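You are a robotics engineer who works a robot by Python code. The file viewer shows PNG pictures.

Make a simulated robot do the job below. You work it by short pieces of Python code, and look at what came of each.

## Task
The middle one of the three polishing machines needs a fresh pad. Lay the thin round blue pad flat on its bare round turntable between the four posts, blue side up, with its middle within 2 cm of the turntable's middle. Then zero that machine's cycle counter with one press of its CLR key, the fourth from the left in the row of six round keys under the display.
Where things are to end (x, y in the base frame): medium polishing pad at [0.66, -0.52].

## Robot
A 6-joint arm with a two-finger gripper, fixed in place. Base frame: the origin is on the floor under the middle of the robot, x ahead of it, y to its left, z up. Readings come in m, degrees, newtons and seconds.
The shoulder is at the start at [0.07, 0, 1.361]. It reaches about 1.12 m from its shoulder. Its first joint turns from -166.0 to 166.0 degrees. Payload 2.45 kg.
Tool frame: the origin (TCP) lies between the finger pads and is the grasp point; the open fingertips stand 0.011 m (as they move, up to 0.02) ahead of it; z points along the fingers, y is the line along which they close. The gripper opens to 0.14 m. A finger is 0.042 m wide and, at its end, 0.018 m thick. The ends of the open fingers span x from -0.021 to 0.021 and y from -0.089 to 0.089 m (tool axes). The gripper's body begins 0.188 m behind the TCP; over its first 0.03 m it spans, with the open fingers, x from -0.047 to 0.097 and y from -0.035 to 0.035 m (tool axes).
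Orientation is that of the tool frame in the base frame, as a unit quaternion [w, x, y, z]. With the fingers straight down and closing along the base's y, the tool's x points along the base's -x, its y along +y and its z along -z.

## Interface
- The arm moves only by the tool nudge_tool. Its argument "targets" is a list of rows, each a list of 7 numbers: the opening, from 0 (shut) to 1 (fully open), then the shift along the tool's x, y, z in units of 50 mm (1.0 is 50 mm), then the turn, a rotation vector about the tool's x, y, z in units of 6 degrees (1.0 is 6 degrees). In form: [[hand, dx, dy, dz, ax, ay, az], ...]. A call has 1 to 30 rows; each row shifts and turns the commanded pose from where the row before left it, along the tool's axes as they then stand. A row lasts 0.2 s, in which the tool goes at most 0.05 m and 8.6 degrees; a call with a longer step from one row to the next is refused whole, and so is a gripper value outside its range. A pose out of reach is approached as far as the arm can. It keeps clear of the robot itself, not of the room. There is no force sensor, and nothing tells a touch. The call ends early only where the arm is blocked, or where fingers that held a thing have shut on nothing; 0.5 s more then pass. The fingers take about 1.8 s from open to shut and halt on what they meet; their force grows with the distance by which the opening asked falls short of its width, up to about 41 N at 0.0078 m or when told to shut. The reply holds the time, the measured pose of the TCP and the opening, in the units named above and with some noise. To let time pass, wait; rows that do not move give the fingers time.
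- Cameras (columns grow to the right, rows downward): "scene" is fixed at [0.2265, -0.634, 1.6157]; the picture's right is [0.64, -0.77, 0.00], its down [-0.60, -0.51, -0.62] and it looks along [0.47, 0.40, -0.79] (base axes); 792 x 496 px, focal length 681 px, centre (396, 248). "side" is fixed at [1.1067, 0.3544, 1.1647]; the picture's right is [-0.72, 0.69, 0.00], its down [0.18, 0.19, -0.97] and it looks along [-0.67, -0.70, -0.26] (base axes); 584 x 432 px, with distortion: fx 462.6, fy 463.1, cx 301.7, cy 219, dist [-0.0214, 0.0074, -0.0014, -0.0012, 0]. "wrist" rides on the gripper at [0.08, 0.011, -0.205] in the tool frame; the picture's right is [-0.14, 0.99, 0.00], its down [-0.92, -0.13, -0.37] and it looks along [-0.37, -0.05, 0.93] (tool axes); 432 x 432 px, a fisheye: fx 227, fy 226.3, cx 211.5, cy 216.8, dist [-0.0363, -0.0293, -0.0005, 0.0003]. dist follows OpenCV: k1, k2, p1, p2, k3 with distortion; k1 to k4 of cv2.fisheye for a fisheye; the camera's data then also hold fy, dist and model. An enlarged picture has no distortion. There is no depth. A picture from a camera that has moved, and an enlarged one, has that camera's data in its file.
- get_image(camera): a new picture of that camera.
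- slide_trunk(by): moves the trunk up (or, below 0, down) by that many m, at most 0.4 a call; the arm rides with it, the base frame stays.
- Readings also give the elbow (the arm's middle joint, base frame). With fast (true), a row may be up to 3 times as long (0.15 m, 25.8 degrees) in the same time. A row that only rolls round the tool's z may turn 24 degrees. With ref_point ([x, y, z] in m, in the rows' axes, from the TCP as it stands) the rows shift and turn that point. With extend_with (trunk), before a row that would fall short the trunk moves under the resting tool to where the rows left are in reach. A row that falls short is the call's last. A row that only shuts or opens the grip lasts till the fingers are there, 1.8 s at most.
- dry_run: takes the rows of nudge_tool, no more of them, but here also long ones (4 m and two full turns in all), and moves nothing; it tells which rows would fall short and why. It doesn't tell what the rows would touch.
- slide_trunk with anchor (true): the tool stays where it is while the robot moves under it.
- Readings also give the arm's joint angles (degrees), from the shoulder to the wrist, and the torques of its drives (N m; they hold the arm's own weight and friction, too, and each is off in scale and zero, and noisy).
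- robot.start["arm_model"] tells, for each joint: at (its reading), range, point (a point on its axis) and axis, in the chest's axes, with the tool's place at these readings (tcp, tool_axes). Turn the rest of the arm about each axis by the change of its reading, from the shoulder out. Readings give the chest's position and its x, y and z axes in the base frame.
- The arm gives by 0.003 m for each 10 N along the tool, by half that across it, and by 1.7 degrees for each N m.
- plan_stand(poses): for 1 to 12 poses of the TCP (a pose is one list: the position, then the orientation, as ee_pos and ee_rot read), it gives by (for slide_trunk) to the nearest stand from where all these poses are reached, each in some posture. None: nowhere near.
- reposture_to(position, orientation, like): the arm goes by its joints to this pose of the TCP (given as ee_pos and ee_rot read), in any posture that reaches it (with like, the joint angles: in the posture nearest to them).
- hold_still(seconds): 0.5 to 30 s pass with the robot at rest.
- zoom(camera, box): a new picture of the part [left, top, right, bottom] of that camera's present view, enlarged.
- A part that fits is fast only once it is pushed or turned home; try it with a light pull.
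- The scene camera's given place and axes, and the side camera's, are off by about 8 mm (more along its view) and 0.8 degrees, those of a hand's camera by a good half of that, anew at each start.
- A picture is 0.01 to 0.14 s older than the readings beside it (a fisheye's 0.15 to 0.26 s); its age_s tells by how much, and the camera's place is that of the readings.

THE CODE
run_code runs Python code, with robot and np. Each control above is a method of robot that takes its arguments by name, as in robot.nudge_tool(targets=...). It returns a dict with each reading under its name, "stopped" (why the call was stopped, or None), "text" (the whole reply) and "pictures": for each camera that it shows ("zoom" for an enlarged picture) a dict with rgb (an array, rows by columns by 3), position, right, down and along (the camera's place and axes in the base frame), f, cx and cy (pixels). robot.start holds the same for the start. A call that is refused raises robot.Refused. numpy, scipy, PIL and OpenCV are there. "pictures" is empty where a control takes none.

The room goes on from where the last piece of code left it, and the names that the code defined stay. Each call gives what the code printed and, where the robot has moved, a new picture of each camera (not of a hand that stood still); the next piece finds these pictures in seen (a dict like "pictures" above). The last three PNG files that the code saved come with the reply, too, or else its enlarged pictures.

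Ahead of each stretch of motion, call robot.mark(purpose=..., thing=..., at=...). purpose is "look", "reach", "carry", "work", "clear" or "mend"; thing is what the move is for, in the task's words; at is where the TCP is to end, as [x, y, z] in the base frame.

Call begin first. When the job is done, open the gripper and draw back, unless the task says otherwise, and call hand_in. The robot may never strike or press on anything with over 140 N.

Request:
begin()

```text
The code runs in /workdir/runs/start0.
time: 0.0
ee_pos: [0.3627, -0.2834, 1.1735]
ee_rot: [0.0, 0.0, 1.0, 0.0]
width: 0.1399
joint angles: [44.1, 12.1, 0.0, 127.3, 0.0, 40.7, -44.1]
joint torques: [-0.01, -15.55, 0.13, -7.6, -0.09, 0.04, -0.03]
elbow: [0.1602, -0.0893, 1.7557]
trunk travel left (down, up): [-0.171, 0.059]
chest position: [0.0398, 0.0002, 1.361]
chest axes: [[1.0, 0.0, 0.0], [0.0, 1.0, 0.0], [0.0, 0.0, 1.0]]
at 0 s; pictures: scene, wrist, side
```

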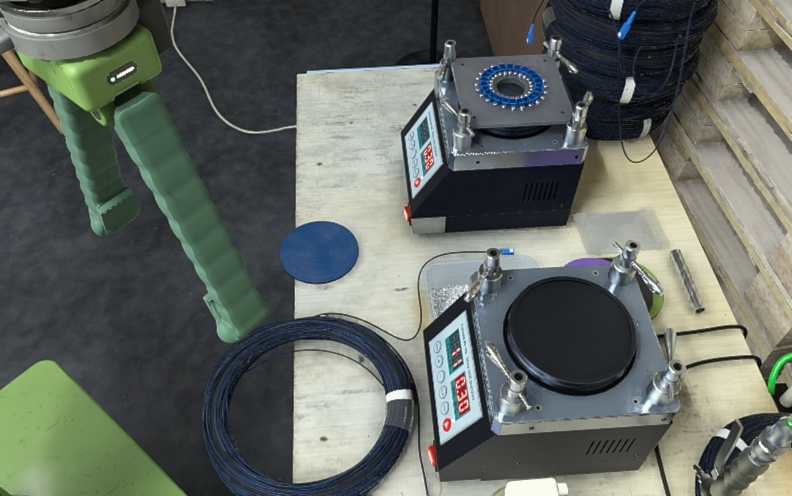

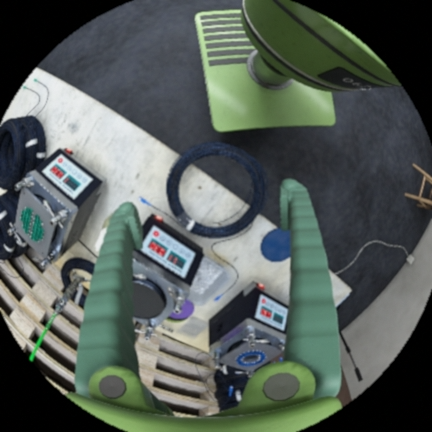

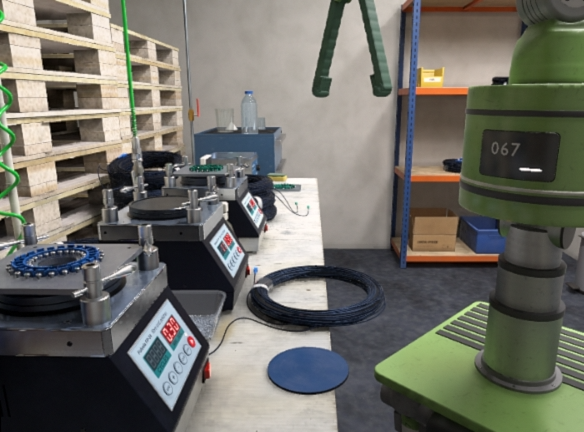

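```python
print(robot.start.keys())
print(robot.start['text'])
print(robot.start['arm_model'])
for k,v in robot.start['pictures'].items():
    print(k,{a:b for a,b in v.items() if a!='rgb'})
z1=robot.zoom(camera='scene',box=[260,200,380,300])
z2=robot.zoom(camera='side',box=[250,325,370,415])
z3=robot.zoom(camera='scene',box=[410,290,530,460])
print(z1['text'])
print({a:b for a,b in z1['pictures']['zoom'].items() if a!='rgb'}, z1['pictures']['zoom']['rgb'].shape)
```

```text
dict_keys(['stopped', 'text', 'time', 'ee_pos', 'ee_rot', 'width', 'joint angles', 'joint torques', 'elbow', 'trunk travel left (down, up)', 'chest position', 'chest axes', 'pictures', 'arm_model'])
time: 0.0
ee_pos: [0.3627, -0.2834, 1.1735]
ee_rot: [0.0, 0.0, 1.0, 0.0]
width: 0.1399
joint angles: [44.1, 12.1, 0.0, 127.3, 0.0, 40.7, -44.1]
joint torques: [-0.01, -15.55, 0.13, -7.6, -0.09, 0.04, -0.03]
elbow: [0.1602, -0.0893, 1.7557]
trunk travel left (down, up): [-0.171, 0.059]
chest position: [0.0398, 0.0002, 1.361]
chest axes: [[1.0, 0.0, 0.0], [0.0, 1.0, 0.0], [0.0, 0.0, 1.0]]
{'at': [44.07, 12.07, 0.0, 127.25, 0.0, 40.68, -44.07], 'range': [[-164.0, 164.0], [-84.0, 118.0], [0.0, 0.0], [2.0, 147.0], [-164.0, 164.0], [-115.0, 115.0], [-172.0, 172.0]], 'point': [[0.03, 0.0, -0.175], [0.03, 0.0, 0.0], [0.0488, -0.0182, 0.122], [0.1206, -0.0877, 0.3984], [0.2, -0.1646, 0.3313], [0.3223, -0.2829, 0.1333], [0.3223, -0.283, 0.0633]], 'axis': [[0.0, 0.0, -1.0], [0.6955, 0.7185, 0.0], [0.0, 0.0, 0.0], [0.6955, 0.7185, 0.0], [0.4683, -0.4533, -0.7584], [0.6955, 0.7185, 0.0], [0.0, 0.0, -1.0]], 'slides': [False, False, False, False, False, False, False], 'tcp': [0.3223, -0.283, -0.1867], 'tool_axes': [[-1.0, -0.0001, 0.0], [-0.0001, 1.0, 0.0], [0.0, 0.0, -1.0]]}
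scene {'position': array([ 0.2265, -0.634 ,  1.6157]), 'right': array([ 0.6436, -0.7654,  0.    ]), 'down': array([-0.6019, -0.5061, -0.6178]), 'along': array([ 0.4729,  0.3976, -0.7863]), 'f': 681.4, 'cx': 396.0, 'cy': 248.0, 'age_s': 0.121}
wrist {'position': array([ 0.2828, -0.2714,  1.3779]), 'right': array([1.386e-01, 9.903e-01, 2.000e-04]), 'down': array([ 0.9199, -0.1288,  0.3705]), 'along': array([ 0.3669, -0.0512, -0.9289]), 'f': 227.0, 'cx': 211.5, 'cy': 216.8, 'fy': 226.3, 'dist': array([-0.0363, -0.0293, -0.0005,  0.0003]), 'model': 'fisheye', 'age_s': 0.162}
side {'position': array([1.1067, 0.3544, 1.1647]), 'right': array([-0.721 ,  0.6929,  0.    ]), 'down': array([ 0.1806,  0.1879, -0.9654]), 'along': array([-0.669 , -0.6961, -0.2606]), 'f': 462.6, 'cx': 301.7, 'cy': 219.0, 'fy': 463.1, 'dist': array([-0.0214,  0.0074, -0.0014, -0.0012,  0.    ]), 'model': 'radial', 'age_s': 0.106}
4.96 times; it has an f, cx and cy of its own
{'position': array([ 0.2265, -0.634 ,  1.6157]), 'right': array([ 0.6436, -0.7654,  0.    ]), 'down': array([-0.6019, -0.5061, -0.6178]), 'along': array([ 0.4729,  0.3976, -0.7863]), 'f': 3379.6, 'cx': 773.0, 'cy': 238.1, 'age_s': 0.121} (496, 792, 3)
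at 0 s; pictures: 002_zoom.png, 003_zoom.png, 004_zoom.png
```

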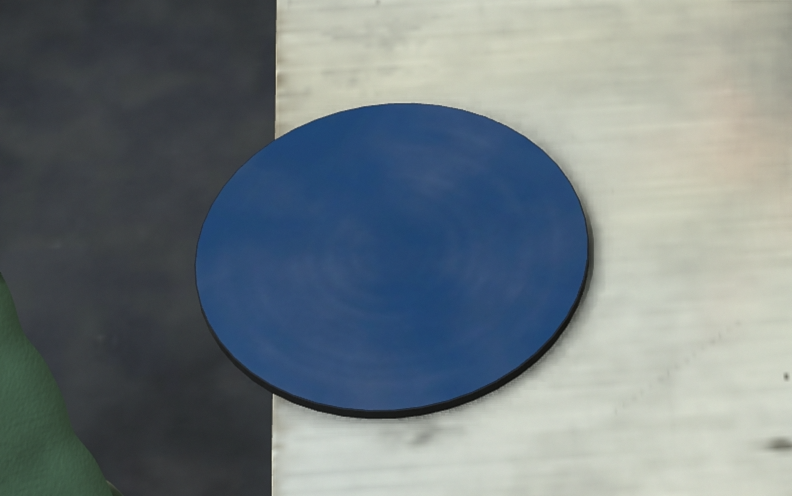

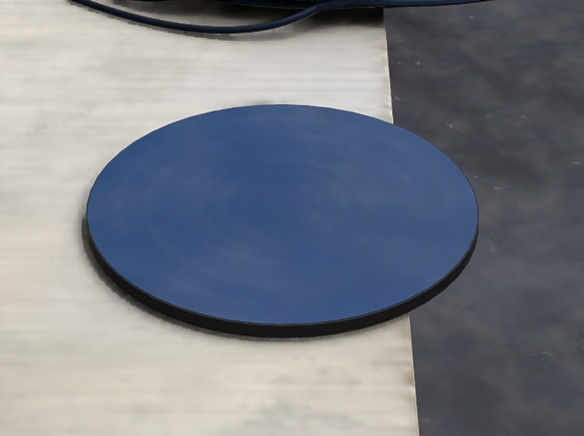

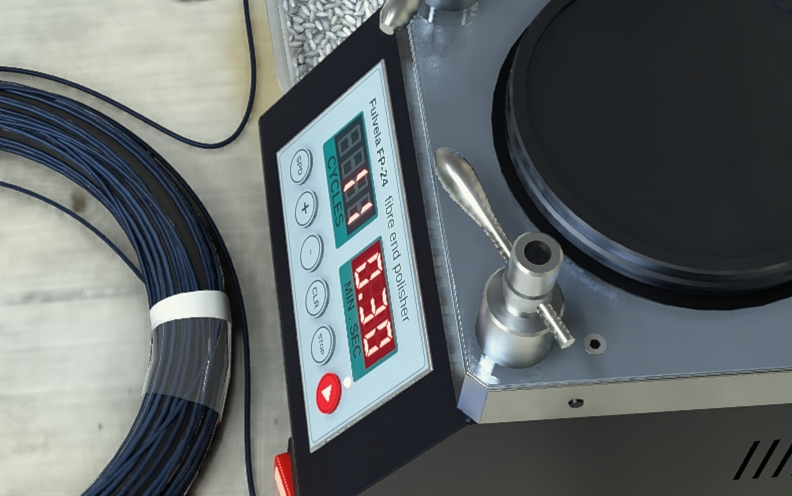

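```python
Z={}
Z['pad_s']=z1['pictures']['zoom'];Z['pad_d']=z2['pictures']['zoom'];Z['pan_s']=z3['pictures']['zoom']
Z['tt_s']=robot.zoom(camera='scene',box=[450,235,700,425])['pictures']['zoom']
Z['tt_d']=robot.zoom(camera='side',box=[95,165,235,255])['pictures']['zoom']
Z['pan_d']=robot.zoom(camera='side',box=[180,210,280,290])['pictures']['zoom']
```

```text
at 0 s; pictures: 005_zoom.png, 006_zoom.png, 007_zoom.png
```

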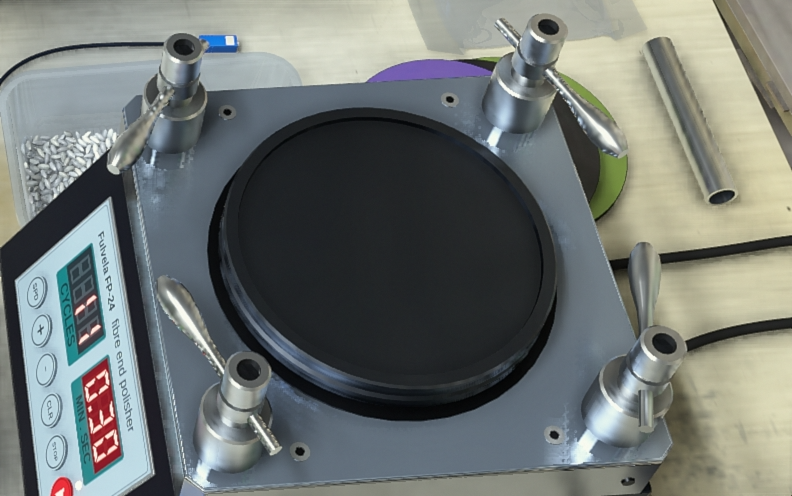

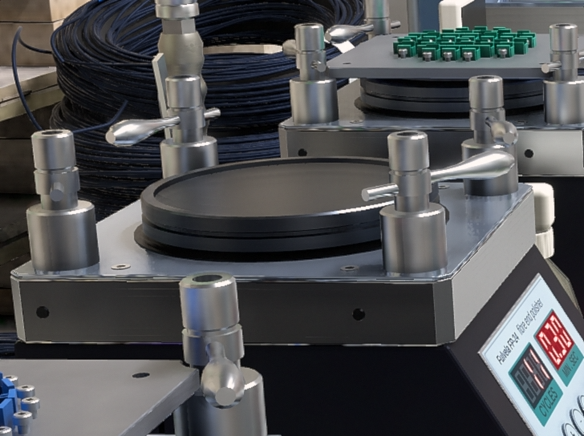

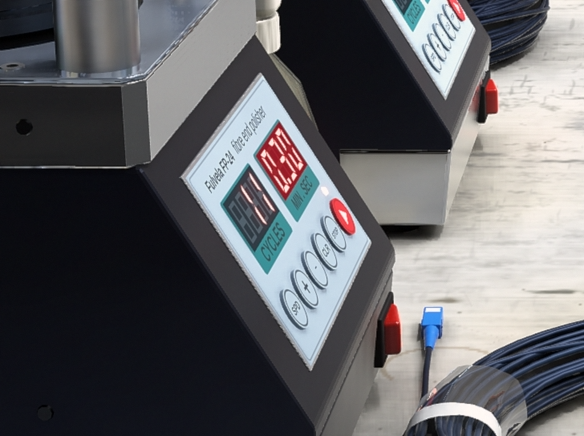

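```python
import cv2
from PIL import Image
from scipy.spatial.transform import Rotation as Rot
from scipy.optimize import least_squares
np.set_printoptions(precision=4,suppress=True,linewidth=150)
def camR(c): 
    R=np.array([c['right'],c['down'],c['along']]).T
    u,s,vt=np.linalg.svd(R); return u@vt
def ray_c(c,uv):
    uv=np.array(uv,float).reshape(-1,1,2)
    K=np.array([[c['f'],0,c['cx']],[0,c.get('fy',c['f']),c['cy']],[0,0,1]])
    if c.get('model')=='fisheye':
        xd=(uv[:,0,0]-K[0,2])/K[0,0]; yd=(uv[:,0,1]-K[1,2])/K[1,1]
        rd=np.hypot(xd,yd); th=rd.copy(); k=c['dist']
        for i in range(20):
            f=th*(1+k[0]*th**2+k[1]*th**4+k[2]*th**6+k[3]*th**8)-rd
            df=1+3*k[0]*th**2+5*k[1]*th**4+7*k[2]*th**6+9*k[3]*th**8
            th-=f/df
        d=np.c_[np.sin(th)*xd/np.maximum(rd,1e-9),np.sin(th)*yd/np.maximum(rd,1e-9),np.cos(th)]
    else:
        p=cv2.undistortPoints(uv,K,np.array(c['dist']) if c.get('dist') is not None else None)[:,0]
        d=np.c_[p,np.ones(len(p))]
    return d/np.linalg.norm(d,axis=1,keepdims=True)
def ray(c,uv): return ray_c(c,uv)@camR(c).T
def proj_c(c,q):
    if c.get('model')=='fisheye':
        r=np.hypot(q[:,0],q[:,1]); th=np.arctan2(r,q[:,2]); k=c['dist']
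        td=th*(1+k[0]*th**2+k[1]*th**4+k[2]*th**6+k[3]*th**8)
        x=td*q[:,0]/r;y=td*q[:,1]/r
    else:
        x=q[:,0]/q[:,2];y=q[:,1]/q[:,2]
        if c.get('dist') is not None:
            k1,k2,p1,p2,k3=c['dist'];r2=x*x+y*y;f=1+k1*r2+k2*r2*r2+k3*r2**3
            x,y=x*f+2*p1*x*y+p2*(r2+2*x*x),y*f+p1*(r2+2*y*y)+2*p2*x*y
    return np.c_[c['f']*x+c['cx'],c.get('fy',c['f'])*y+c['cy']]
def proj(c,P):
    return proj_c(c,(np.array(P,float).reshape(-1,3)-c['position'])@camR(c))
def tri(*obs):
    A=np.zeros((3,3));b=np.zeros(3);L=[]
    for c,uv in obs:
        d=ray(c,uv)[0];M=np.eye(3)-np.outer(d,d);A+=M;b+=M@c['position'];L.append((M,c['position']))
    p=np.linalg.solve(A,b)
    return p,[round(float(np.linalg.norm(M@(p-o))),4) for M,o in L]
def onz(c,uv,z):
    d=ray(c,uv);t=(z-c['position'][2])/d[:,2];return c['position']+d*t[:,None]
print('post FL',tri((Z['tt_s'],(183,46)),(Z['tt_d'],(408,135))))
print('post BL',tri((Z['tt_s'],(548,27)),(Z['tt_d'],(52,134))))
print('post FR',tri((Z['tt_s'],(247,369)),(Z['tt_d'],(486,78))))
print('post BR',tri((Z['tt_s'],(663,343)),(Z['tt_d'],(184,78))))
print('CLR',tri((Z['pan_s'],(316,298)),(Z['pan_d'],(326,250))))
print('SPD',tri((Z['pan_s'],(300,166)),(Z['pan_d'],(296,309))))
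print('start',tri((Z['pan_s'],(328,393)),(Z['pan_d'],(344,216))))
print('pad',tri((Z['pad_s'],(392,256)),(Z['pad_d'],(283,208))))
```

```text
post FL (array([ 0.665 , -0.4075,  0.9915]), [0.0042, 0.0042])
post BL (array([ 0.7782, -0.5268,  0.9913]), [0.0043, 0.0043])
post FR (array([ 0.5516, -0.5173,  0.99  ]), [0.0042, 0.0042])
post BR (array([ 0.6648, -0.6363,  0.99  ]), [0.005, 0.005])
CLR (array([ 0.5577, -0.427 ,  0.8279]), [0.0041, 0.0041])
SPD (array([ 0.6045, -0.3817,  0.828 ]), [0.0042, 0.0042])
start (array([ 0.5268, -0.4571,  0.8273]), [0.0041, 0.0041])
pad (array([ 0.6593, -0.1026,  0.7489]), [0.0045, 0.0045])
at 0 s; pictures: none, as the robot has not moved
```

```python
Z['m_w']=robot.zoom(camera='wrist',box=[125,215,205,295])['pictures']['zoom']
Z['pad_w']=robot.zoom(camera='wrist',box=[235,210,315,290])['pictures']['zoom']
Z['l_w']=robot.zoom(camera='wrist',box=[205,280,305,380])['pictures']['zoom']
for k in ['m_w','pad_w','l_w']: print({a:b for a,b in Z[k].items() if a!='rgb'})
```

```text
{'position': array([ 0.2828, -0.2714,  1.3779]), 'right': array([0.1386, 0.9903, 0.0002]), 'down': array([ 0.9199, -0.1288,  0.3705]), 'along': array([ 0.3669, -0.0512, -0.9289]), 'f': 1090.2, 'cx': 462.7, 'cy': 10.5, 'age_s': 0.162}
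{'position': array([ 0.2828, -0.2714,  1.3779]), 'right': array([0.1386, 0.9903, 0.0002]), 'down': array([ 0.9199, -0.1288,  0.3705]), 'along': array([ 0.3669, -0.0512, -0.9289]), 'f': 1038.5, 'cx': -108.4, 'cy': 41.4, 'age_s': 0.162}
{'position': array([ 0.2828, -0.2714,  1.3779]), 'right': array([0.1386, 0.9903, 0.0002]), 'down': array([ 0.9199, -0.1288,  0.3705]), 'along': array([ 0.3669, -0.0512, -0.9289]), 'f': 584.2, 'cx': 55.1, 'cy': -168.3, 'age_s': 0.162}
at 0 s; pictures: 008_zoom.png, 009_zoom.png, 010_zoom.png
```

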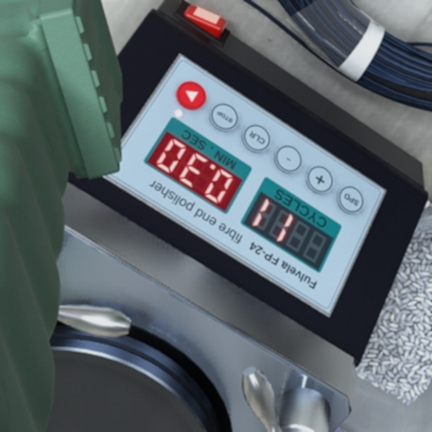

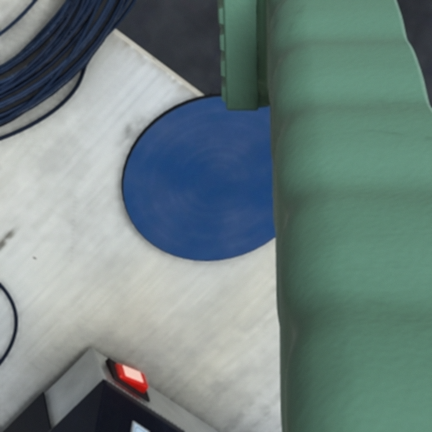

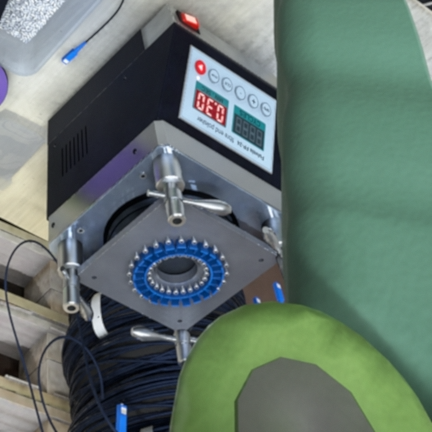

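```python
Z['f1_s']=robot.zoom(camera='scene',box=[175,265,305,355])['pictures']['zoom']
Z['f2_s']=robot.zoom(camera='scene',box=[55,160,185,250])['pictures']['zoom']
Z['f_d']=robot.zoom(camera='side',box=[300,40,400,115])['pictures']['zoom']
```

```text
at 0 s; pictures: 011_zoom.png, 012_zoom.png, 013_zoom.png
```

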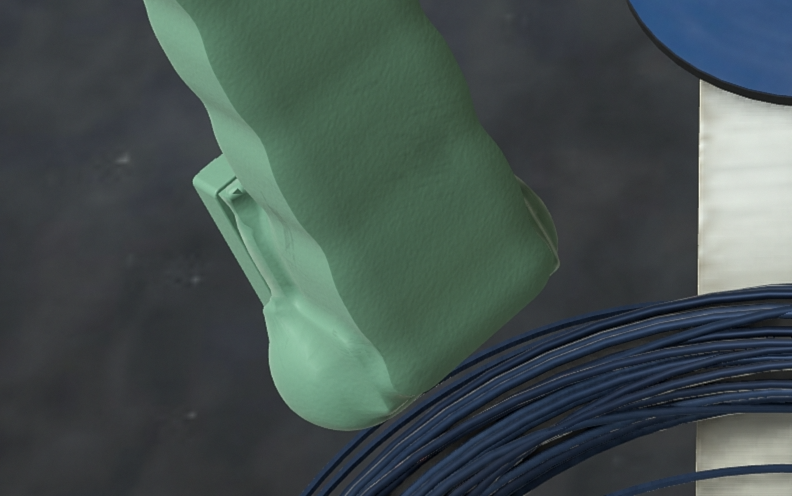

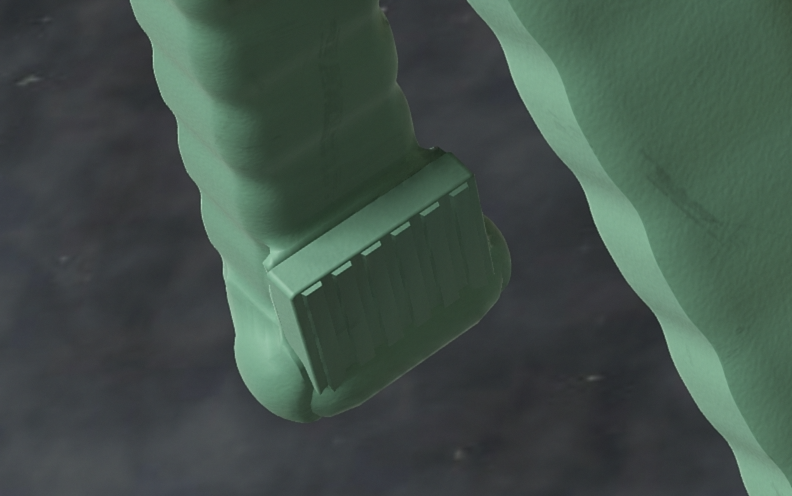

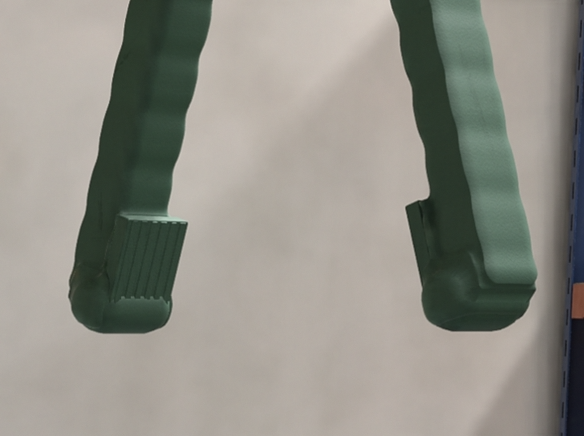

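```python
Z['f1_w']=robot.zoom(camera='wrist',box=[95,190,165,260])['pictures']['zoom']
Z['f2_w']=robot.zoom(camera='wrist',box=[260,170,330,240])['pictures']['zoom']
Z['g_s']=robot.zoom(camera='scene',box=[0,0,400,350])['pictures']['zoom']
```

```text
at 0 s; pictures: 014_zoom.png, 015_zoom.png, 016_zoom.png
```

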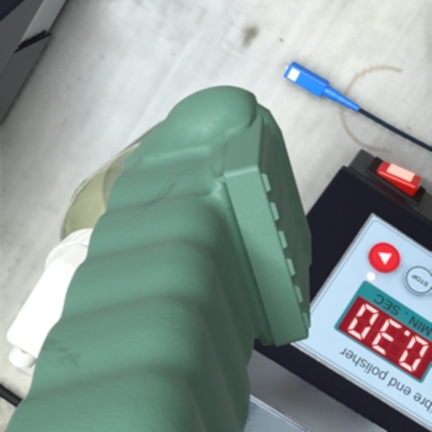

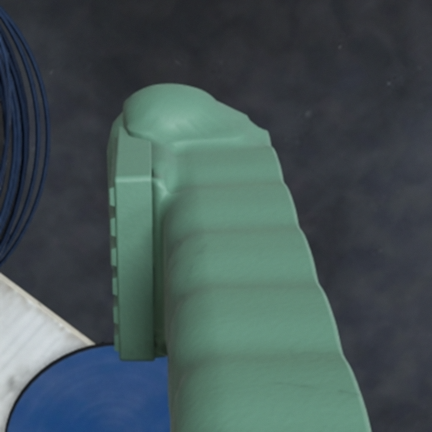

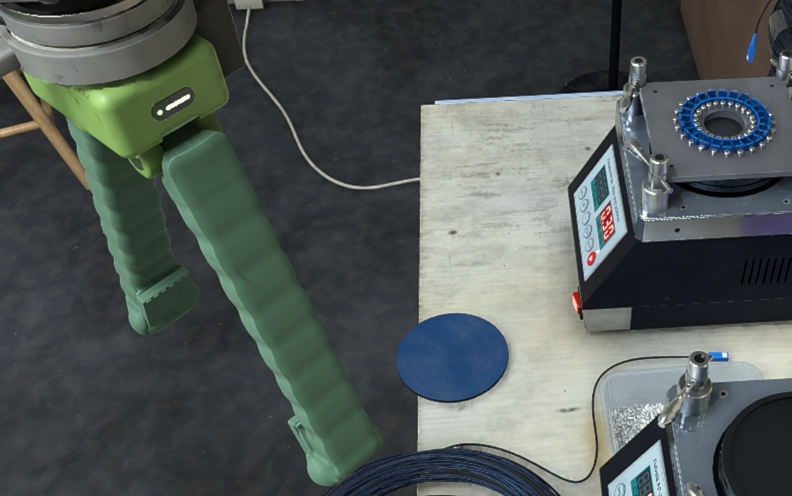

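```python
Z['fr_s']=robot.zoom(camera='scene',box=[450,270,582,400])['pictures']['zoom']
Z['tt1_d']=robot.zoom(camera='side',box=[100,175,197,247])['pictures']['zoom']
Z['tt2_d']=robot.zoom(camera='side',box=[150,170,247,242])['pictures']['zoom']
def gam(im,g=0.5): return (255*(im/255.)**g).astype(np.uint8)
for k in ['fr_s','tt1_d','tt2_d']:
    im=gam(Z[k]['rgb'],0.6)
    Image.fromarray(cv2.resize(im,None,fx=2,fy=2,interpolation=cv2.INTER_CUBIC)).save(k+'.png')
```

```text
at 0 s; pictures: fr_s.png, tt1_d.png, tt2_d.png
```

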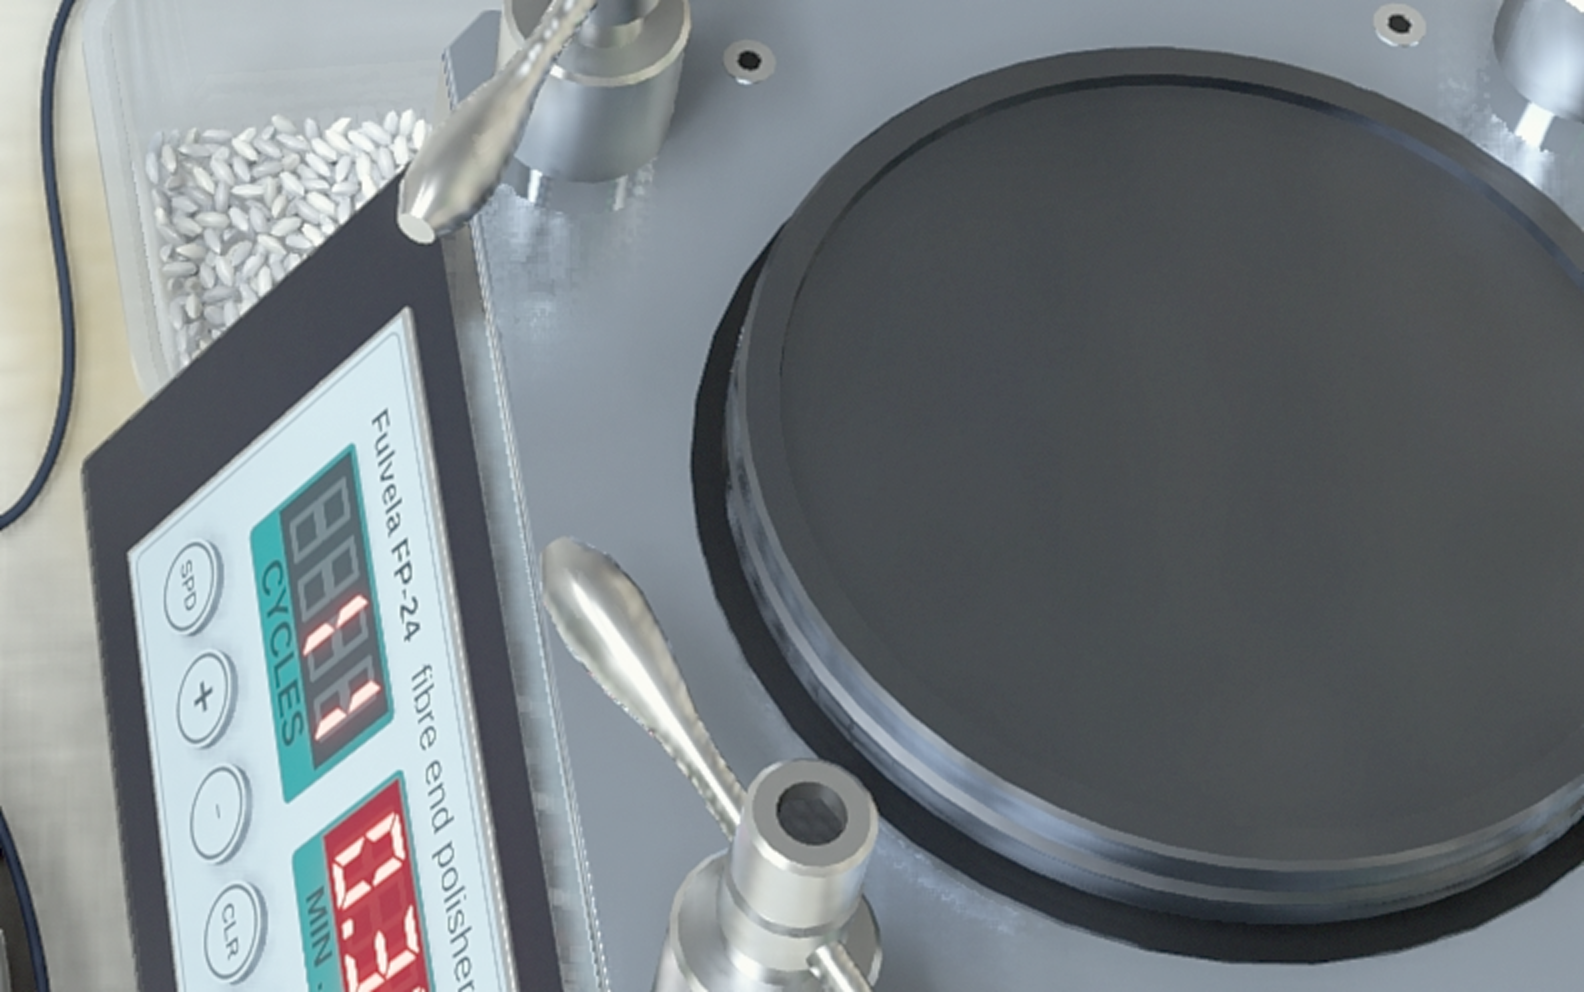

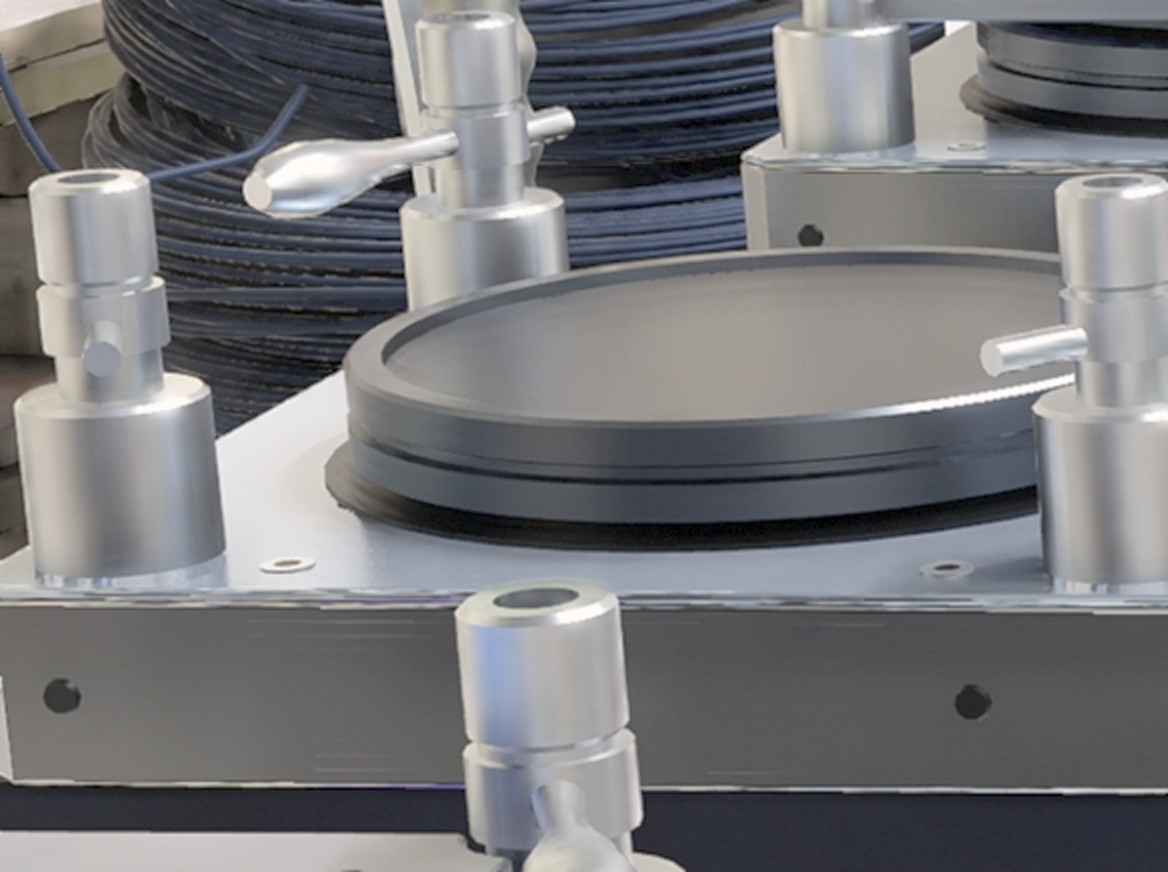

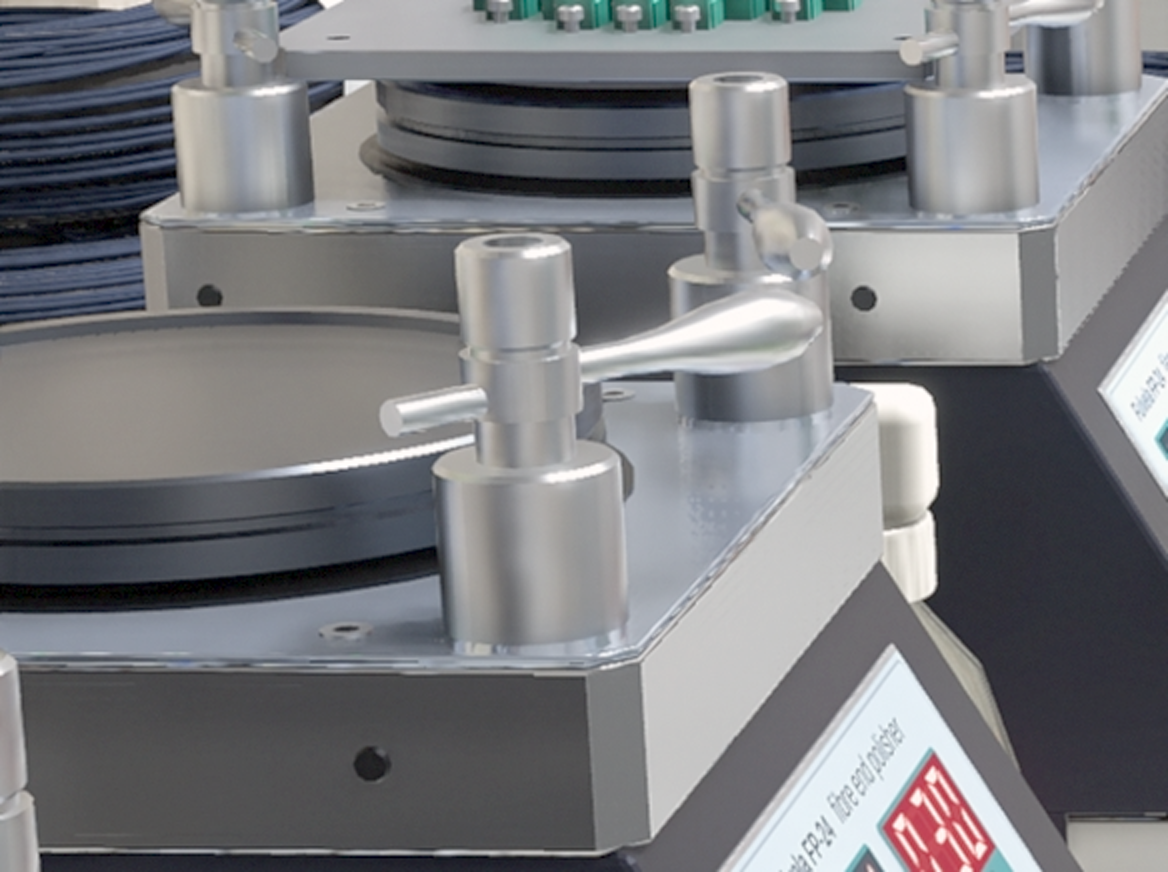

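```python
Z['l_s']=robot.zoom(camera='scene',box=[380,95,512,230])['pictures']['zoom']
Z['l_d']=robot.zoom(camera='side',box=[70,255,230,420])['pictures']['zoom']
Z['l2_w']=robot.zoom(camera='wrist',box=[232,278,296,342])['pictures']['zoom']
def sv(k,g=1,s=2): Image.fromarray(cv2.resize(gam(Z[k]['rgb'],g),None,fx=s,fy=s,interpolation=cv2.INTER_CUBIC)).save(k+'.png')
for k in ['l_s','l_d','l2_w']: sv(k)
```

```text
at 0 s; pictures: l_s.png, l_d.png, l2_w.png
```

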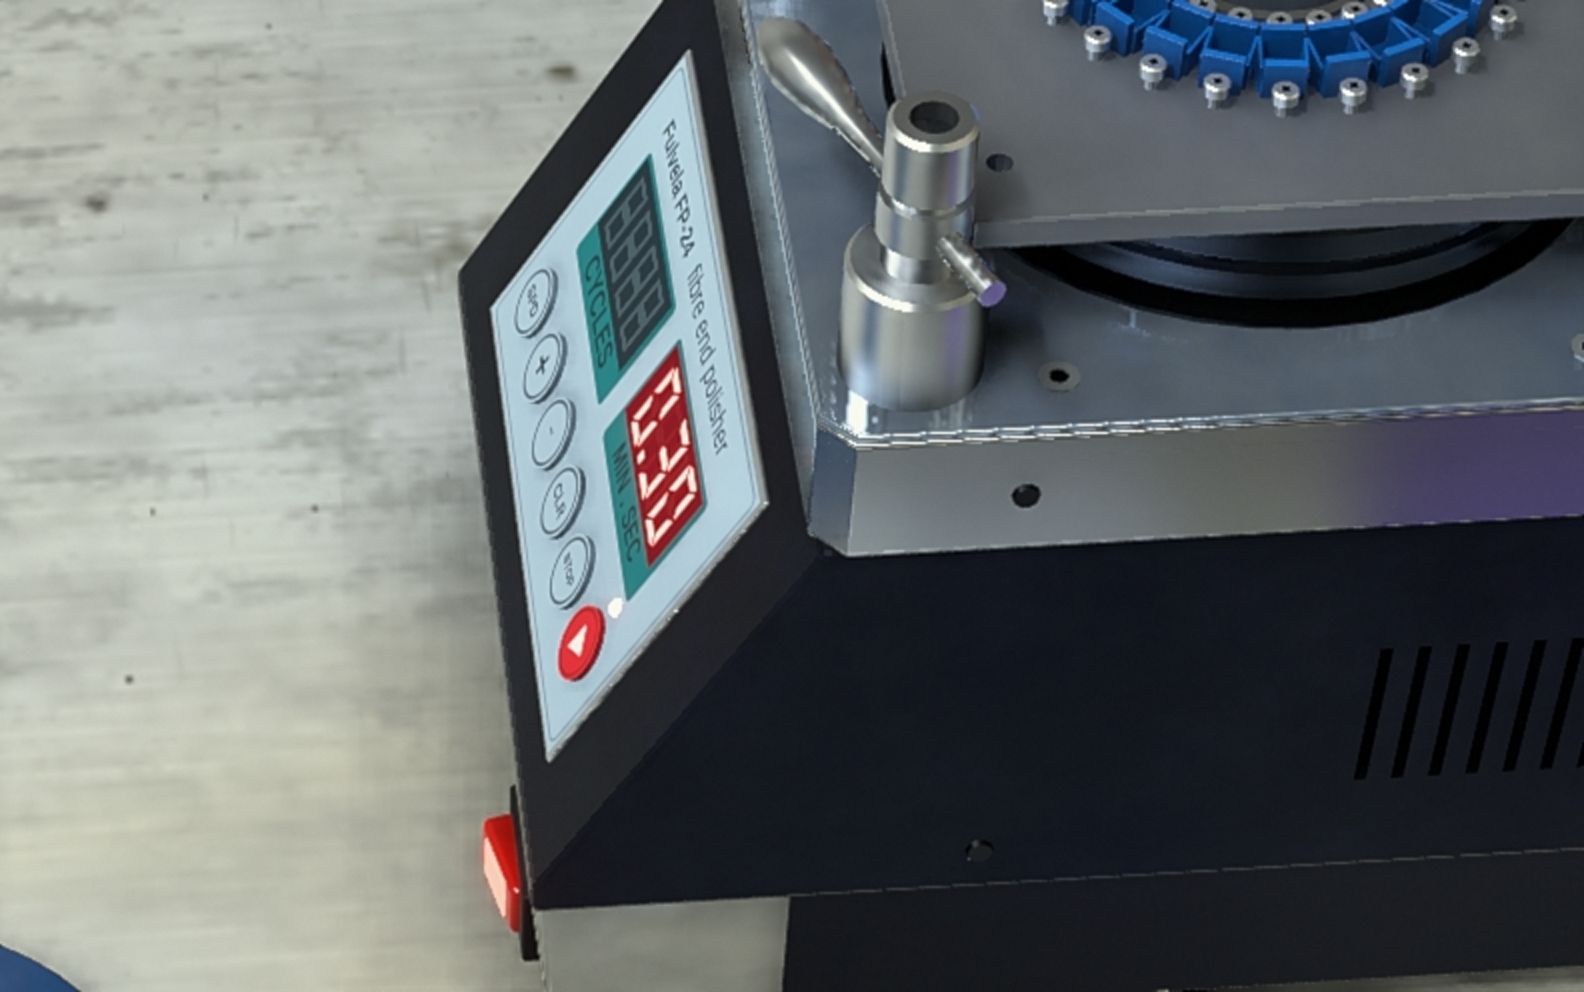

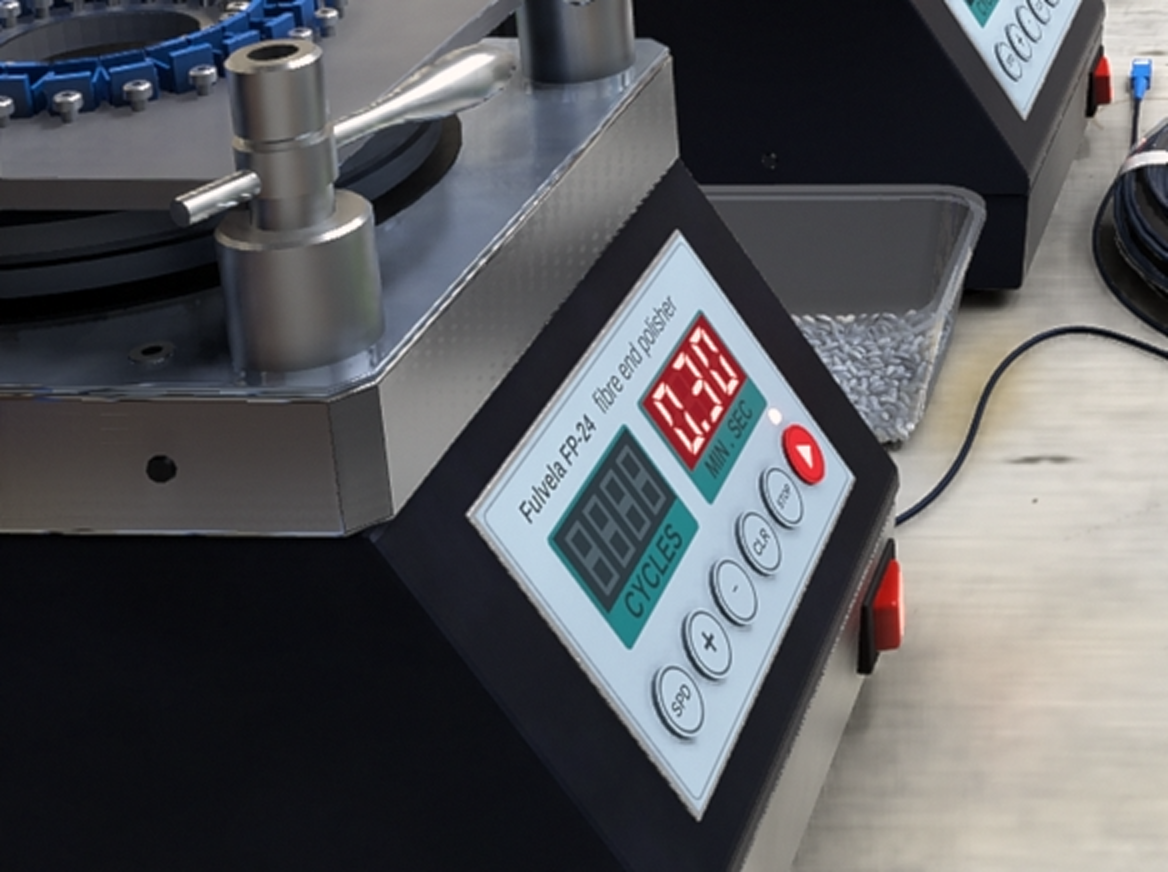

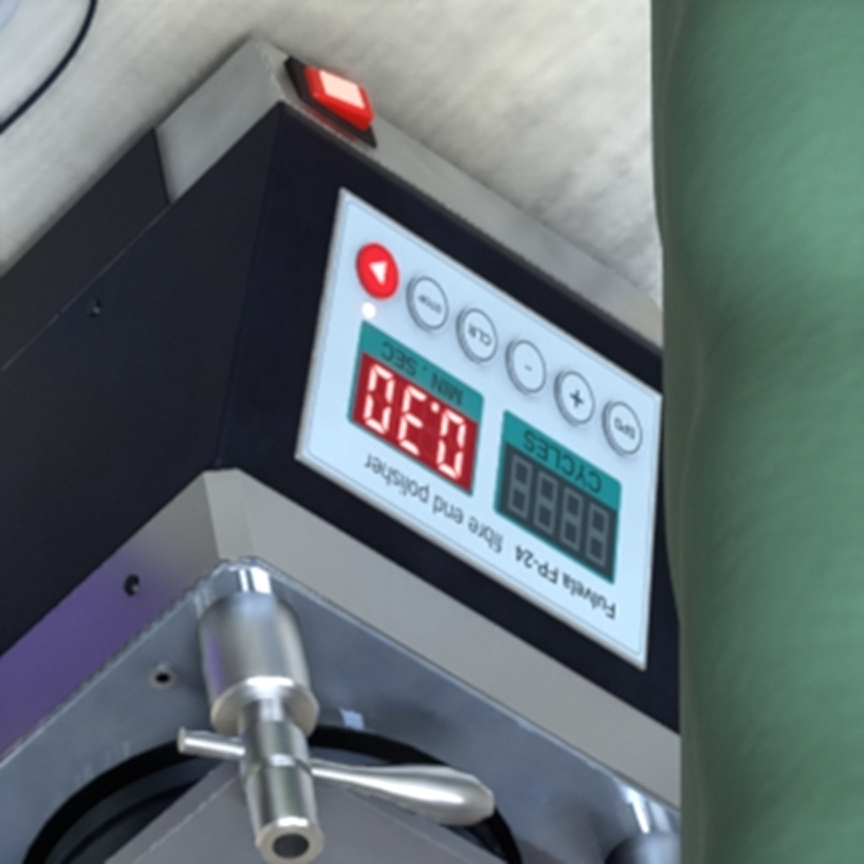

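```python
for k in ['pan_s','pan_d','m_w']: sv(k)
```

```text
at 0 s; pictures: pan_s.png, pan_d.png, m_w.png
```

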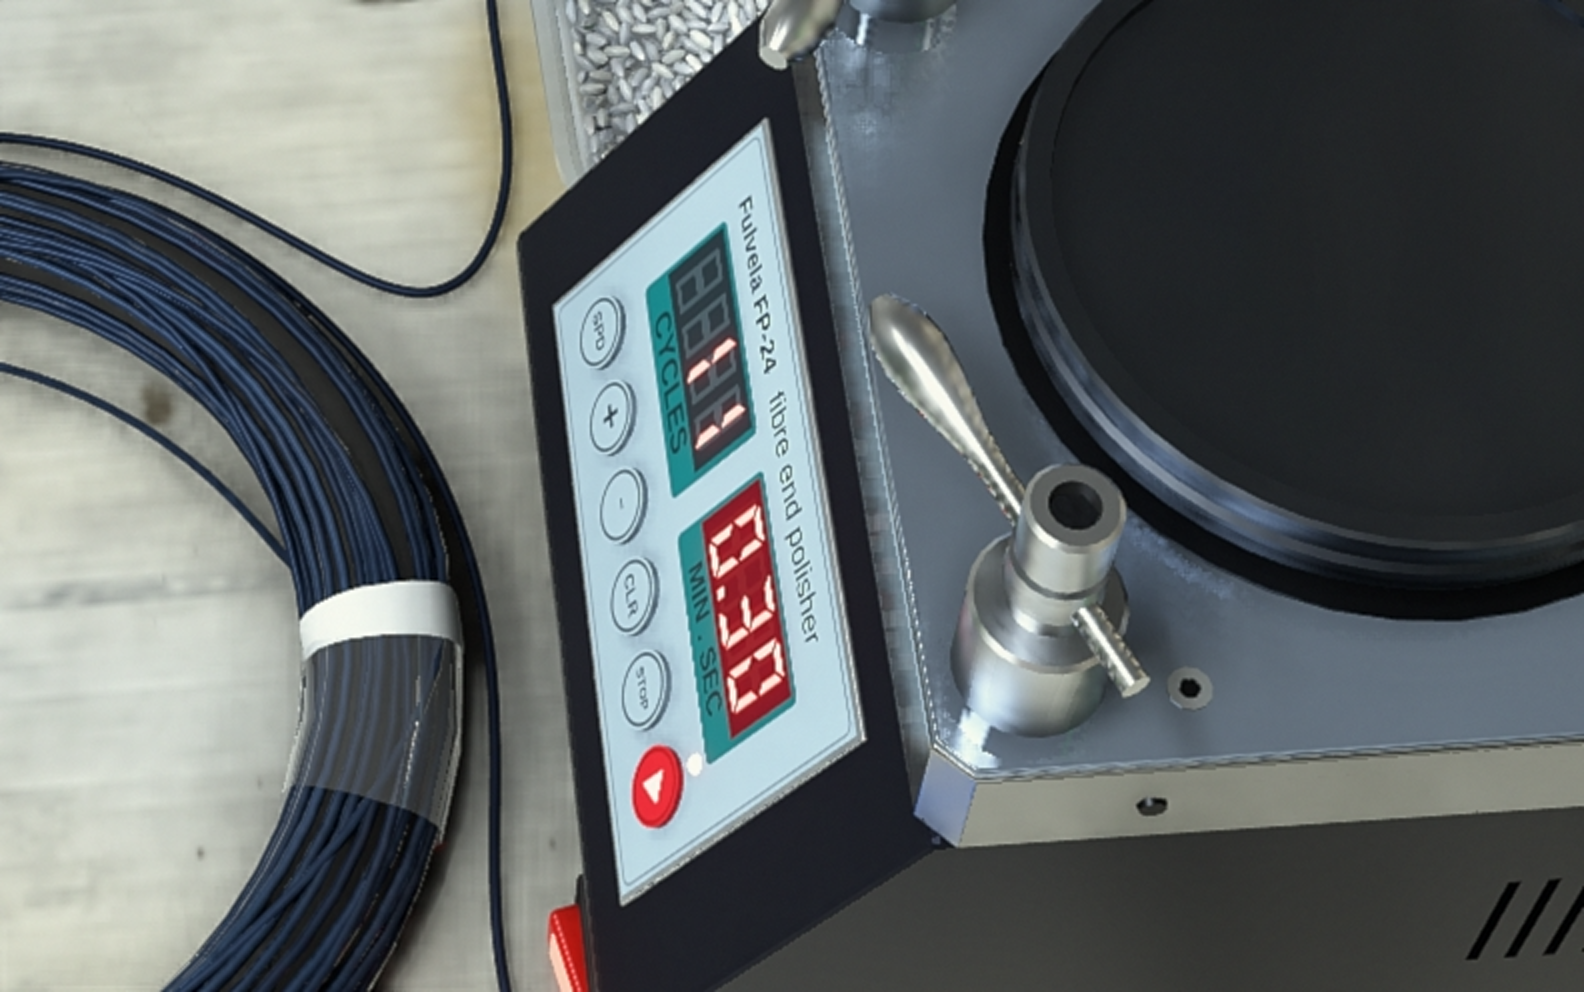

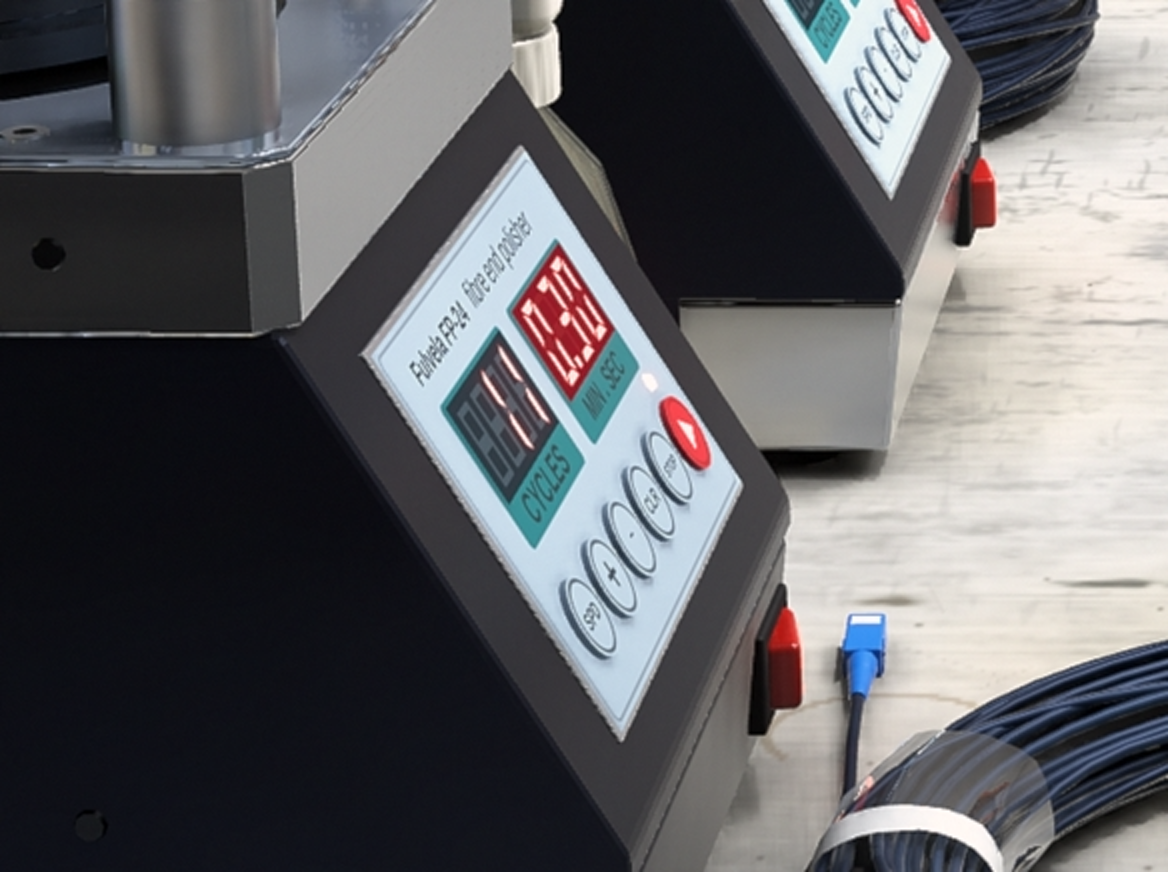

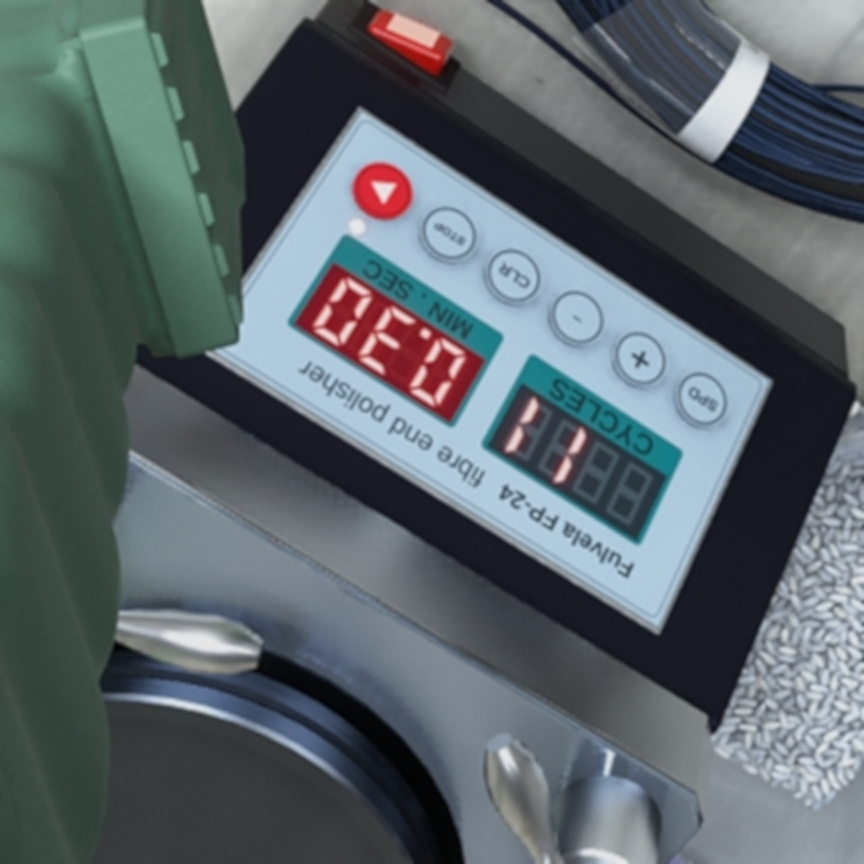

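```python
for k in ['f1_s','f2_s','f_d']: sv(k,0.6)
```

```text
at 0 s; pictures: f1_s.png, f2_s.png, f_d.png
```

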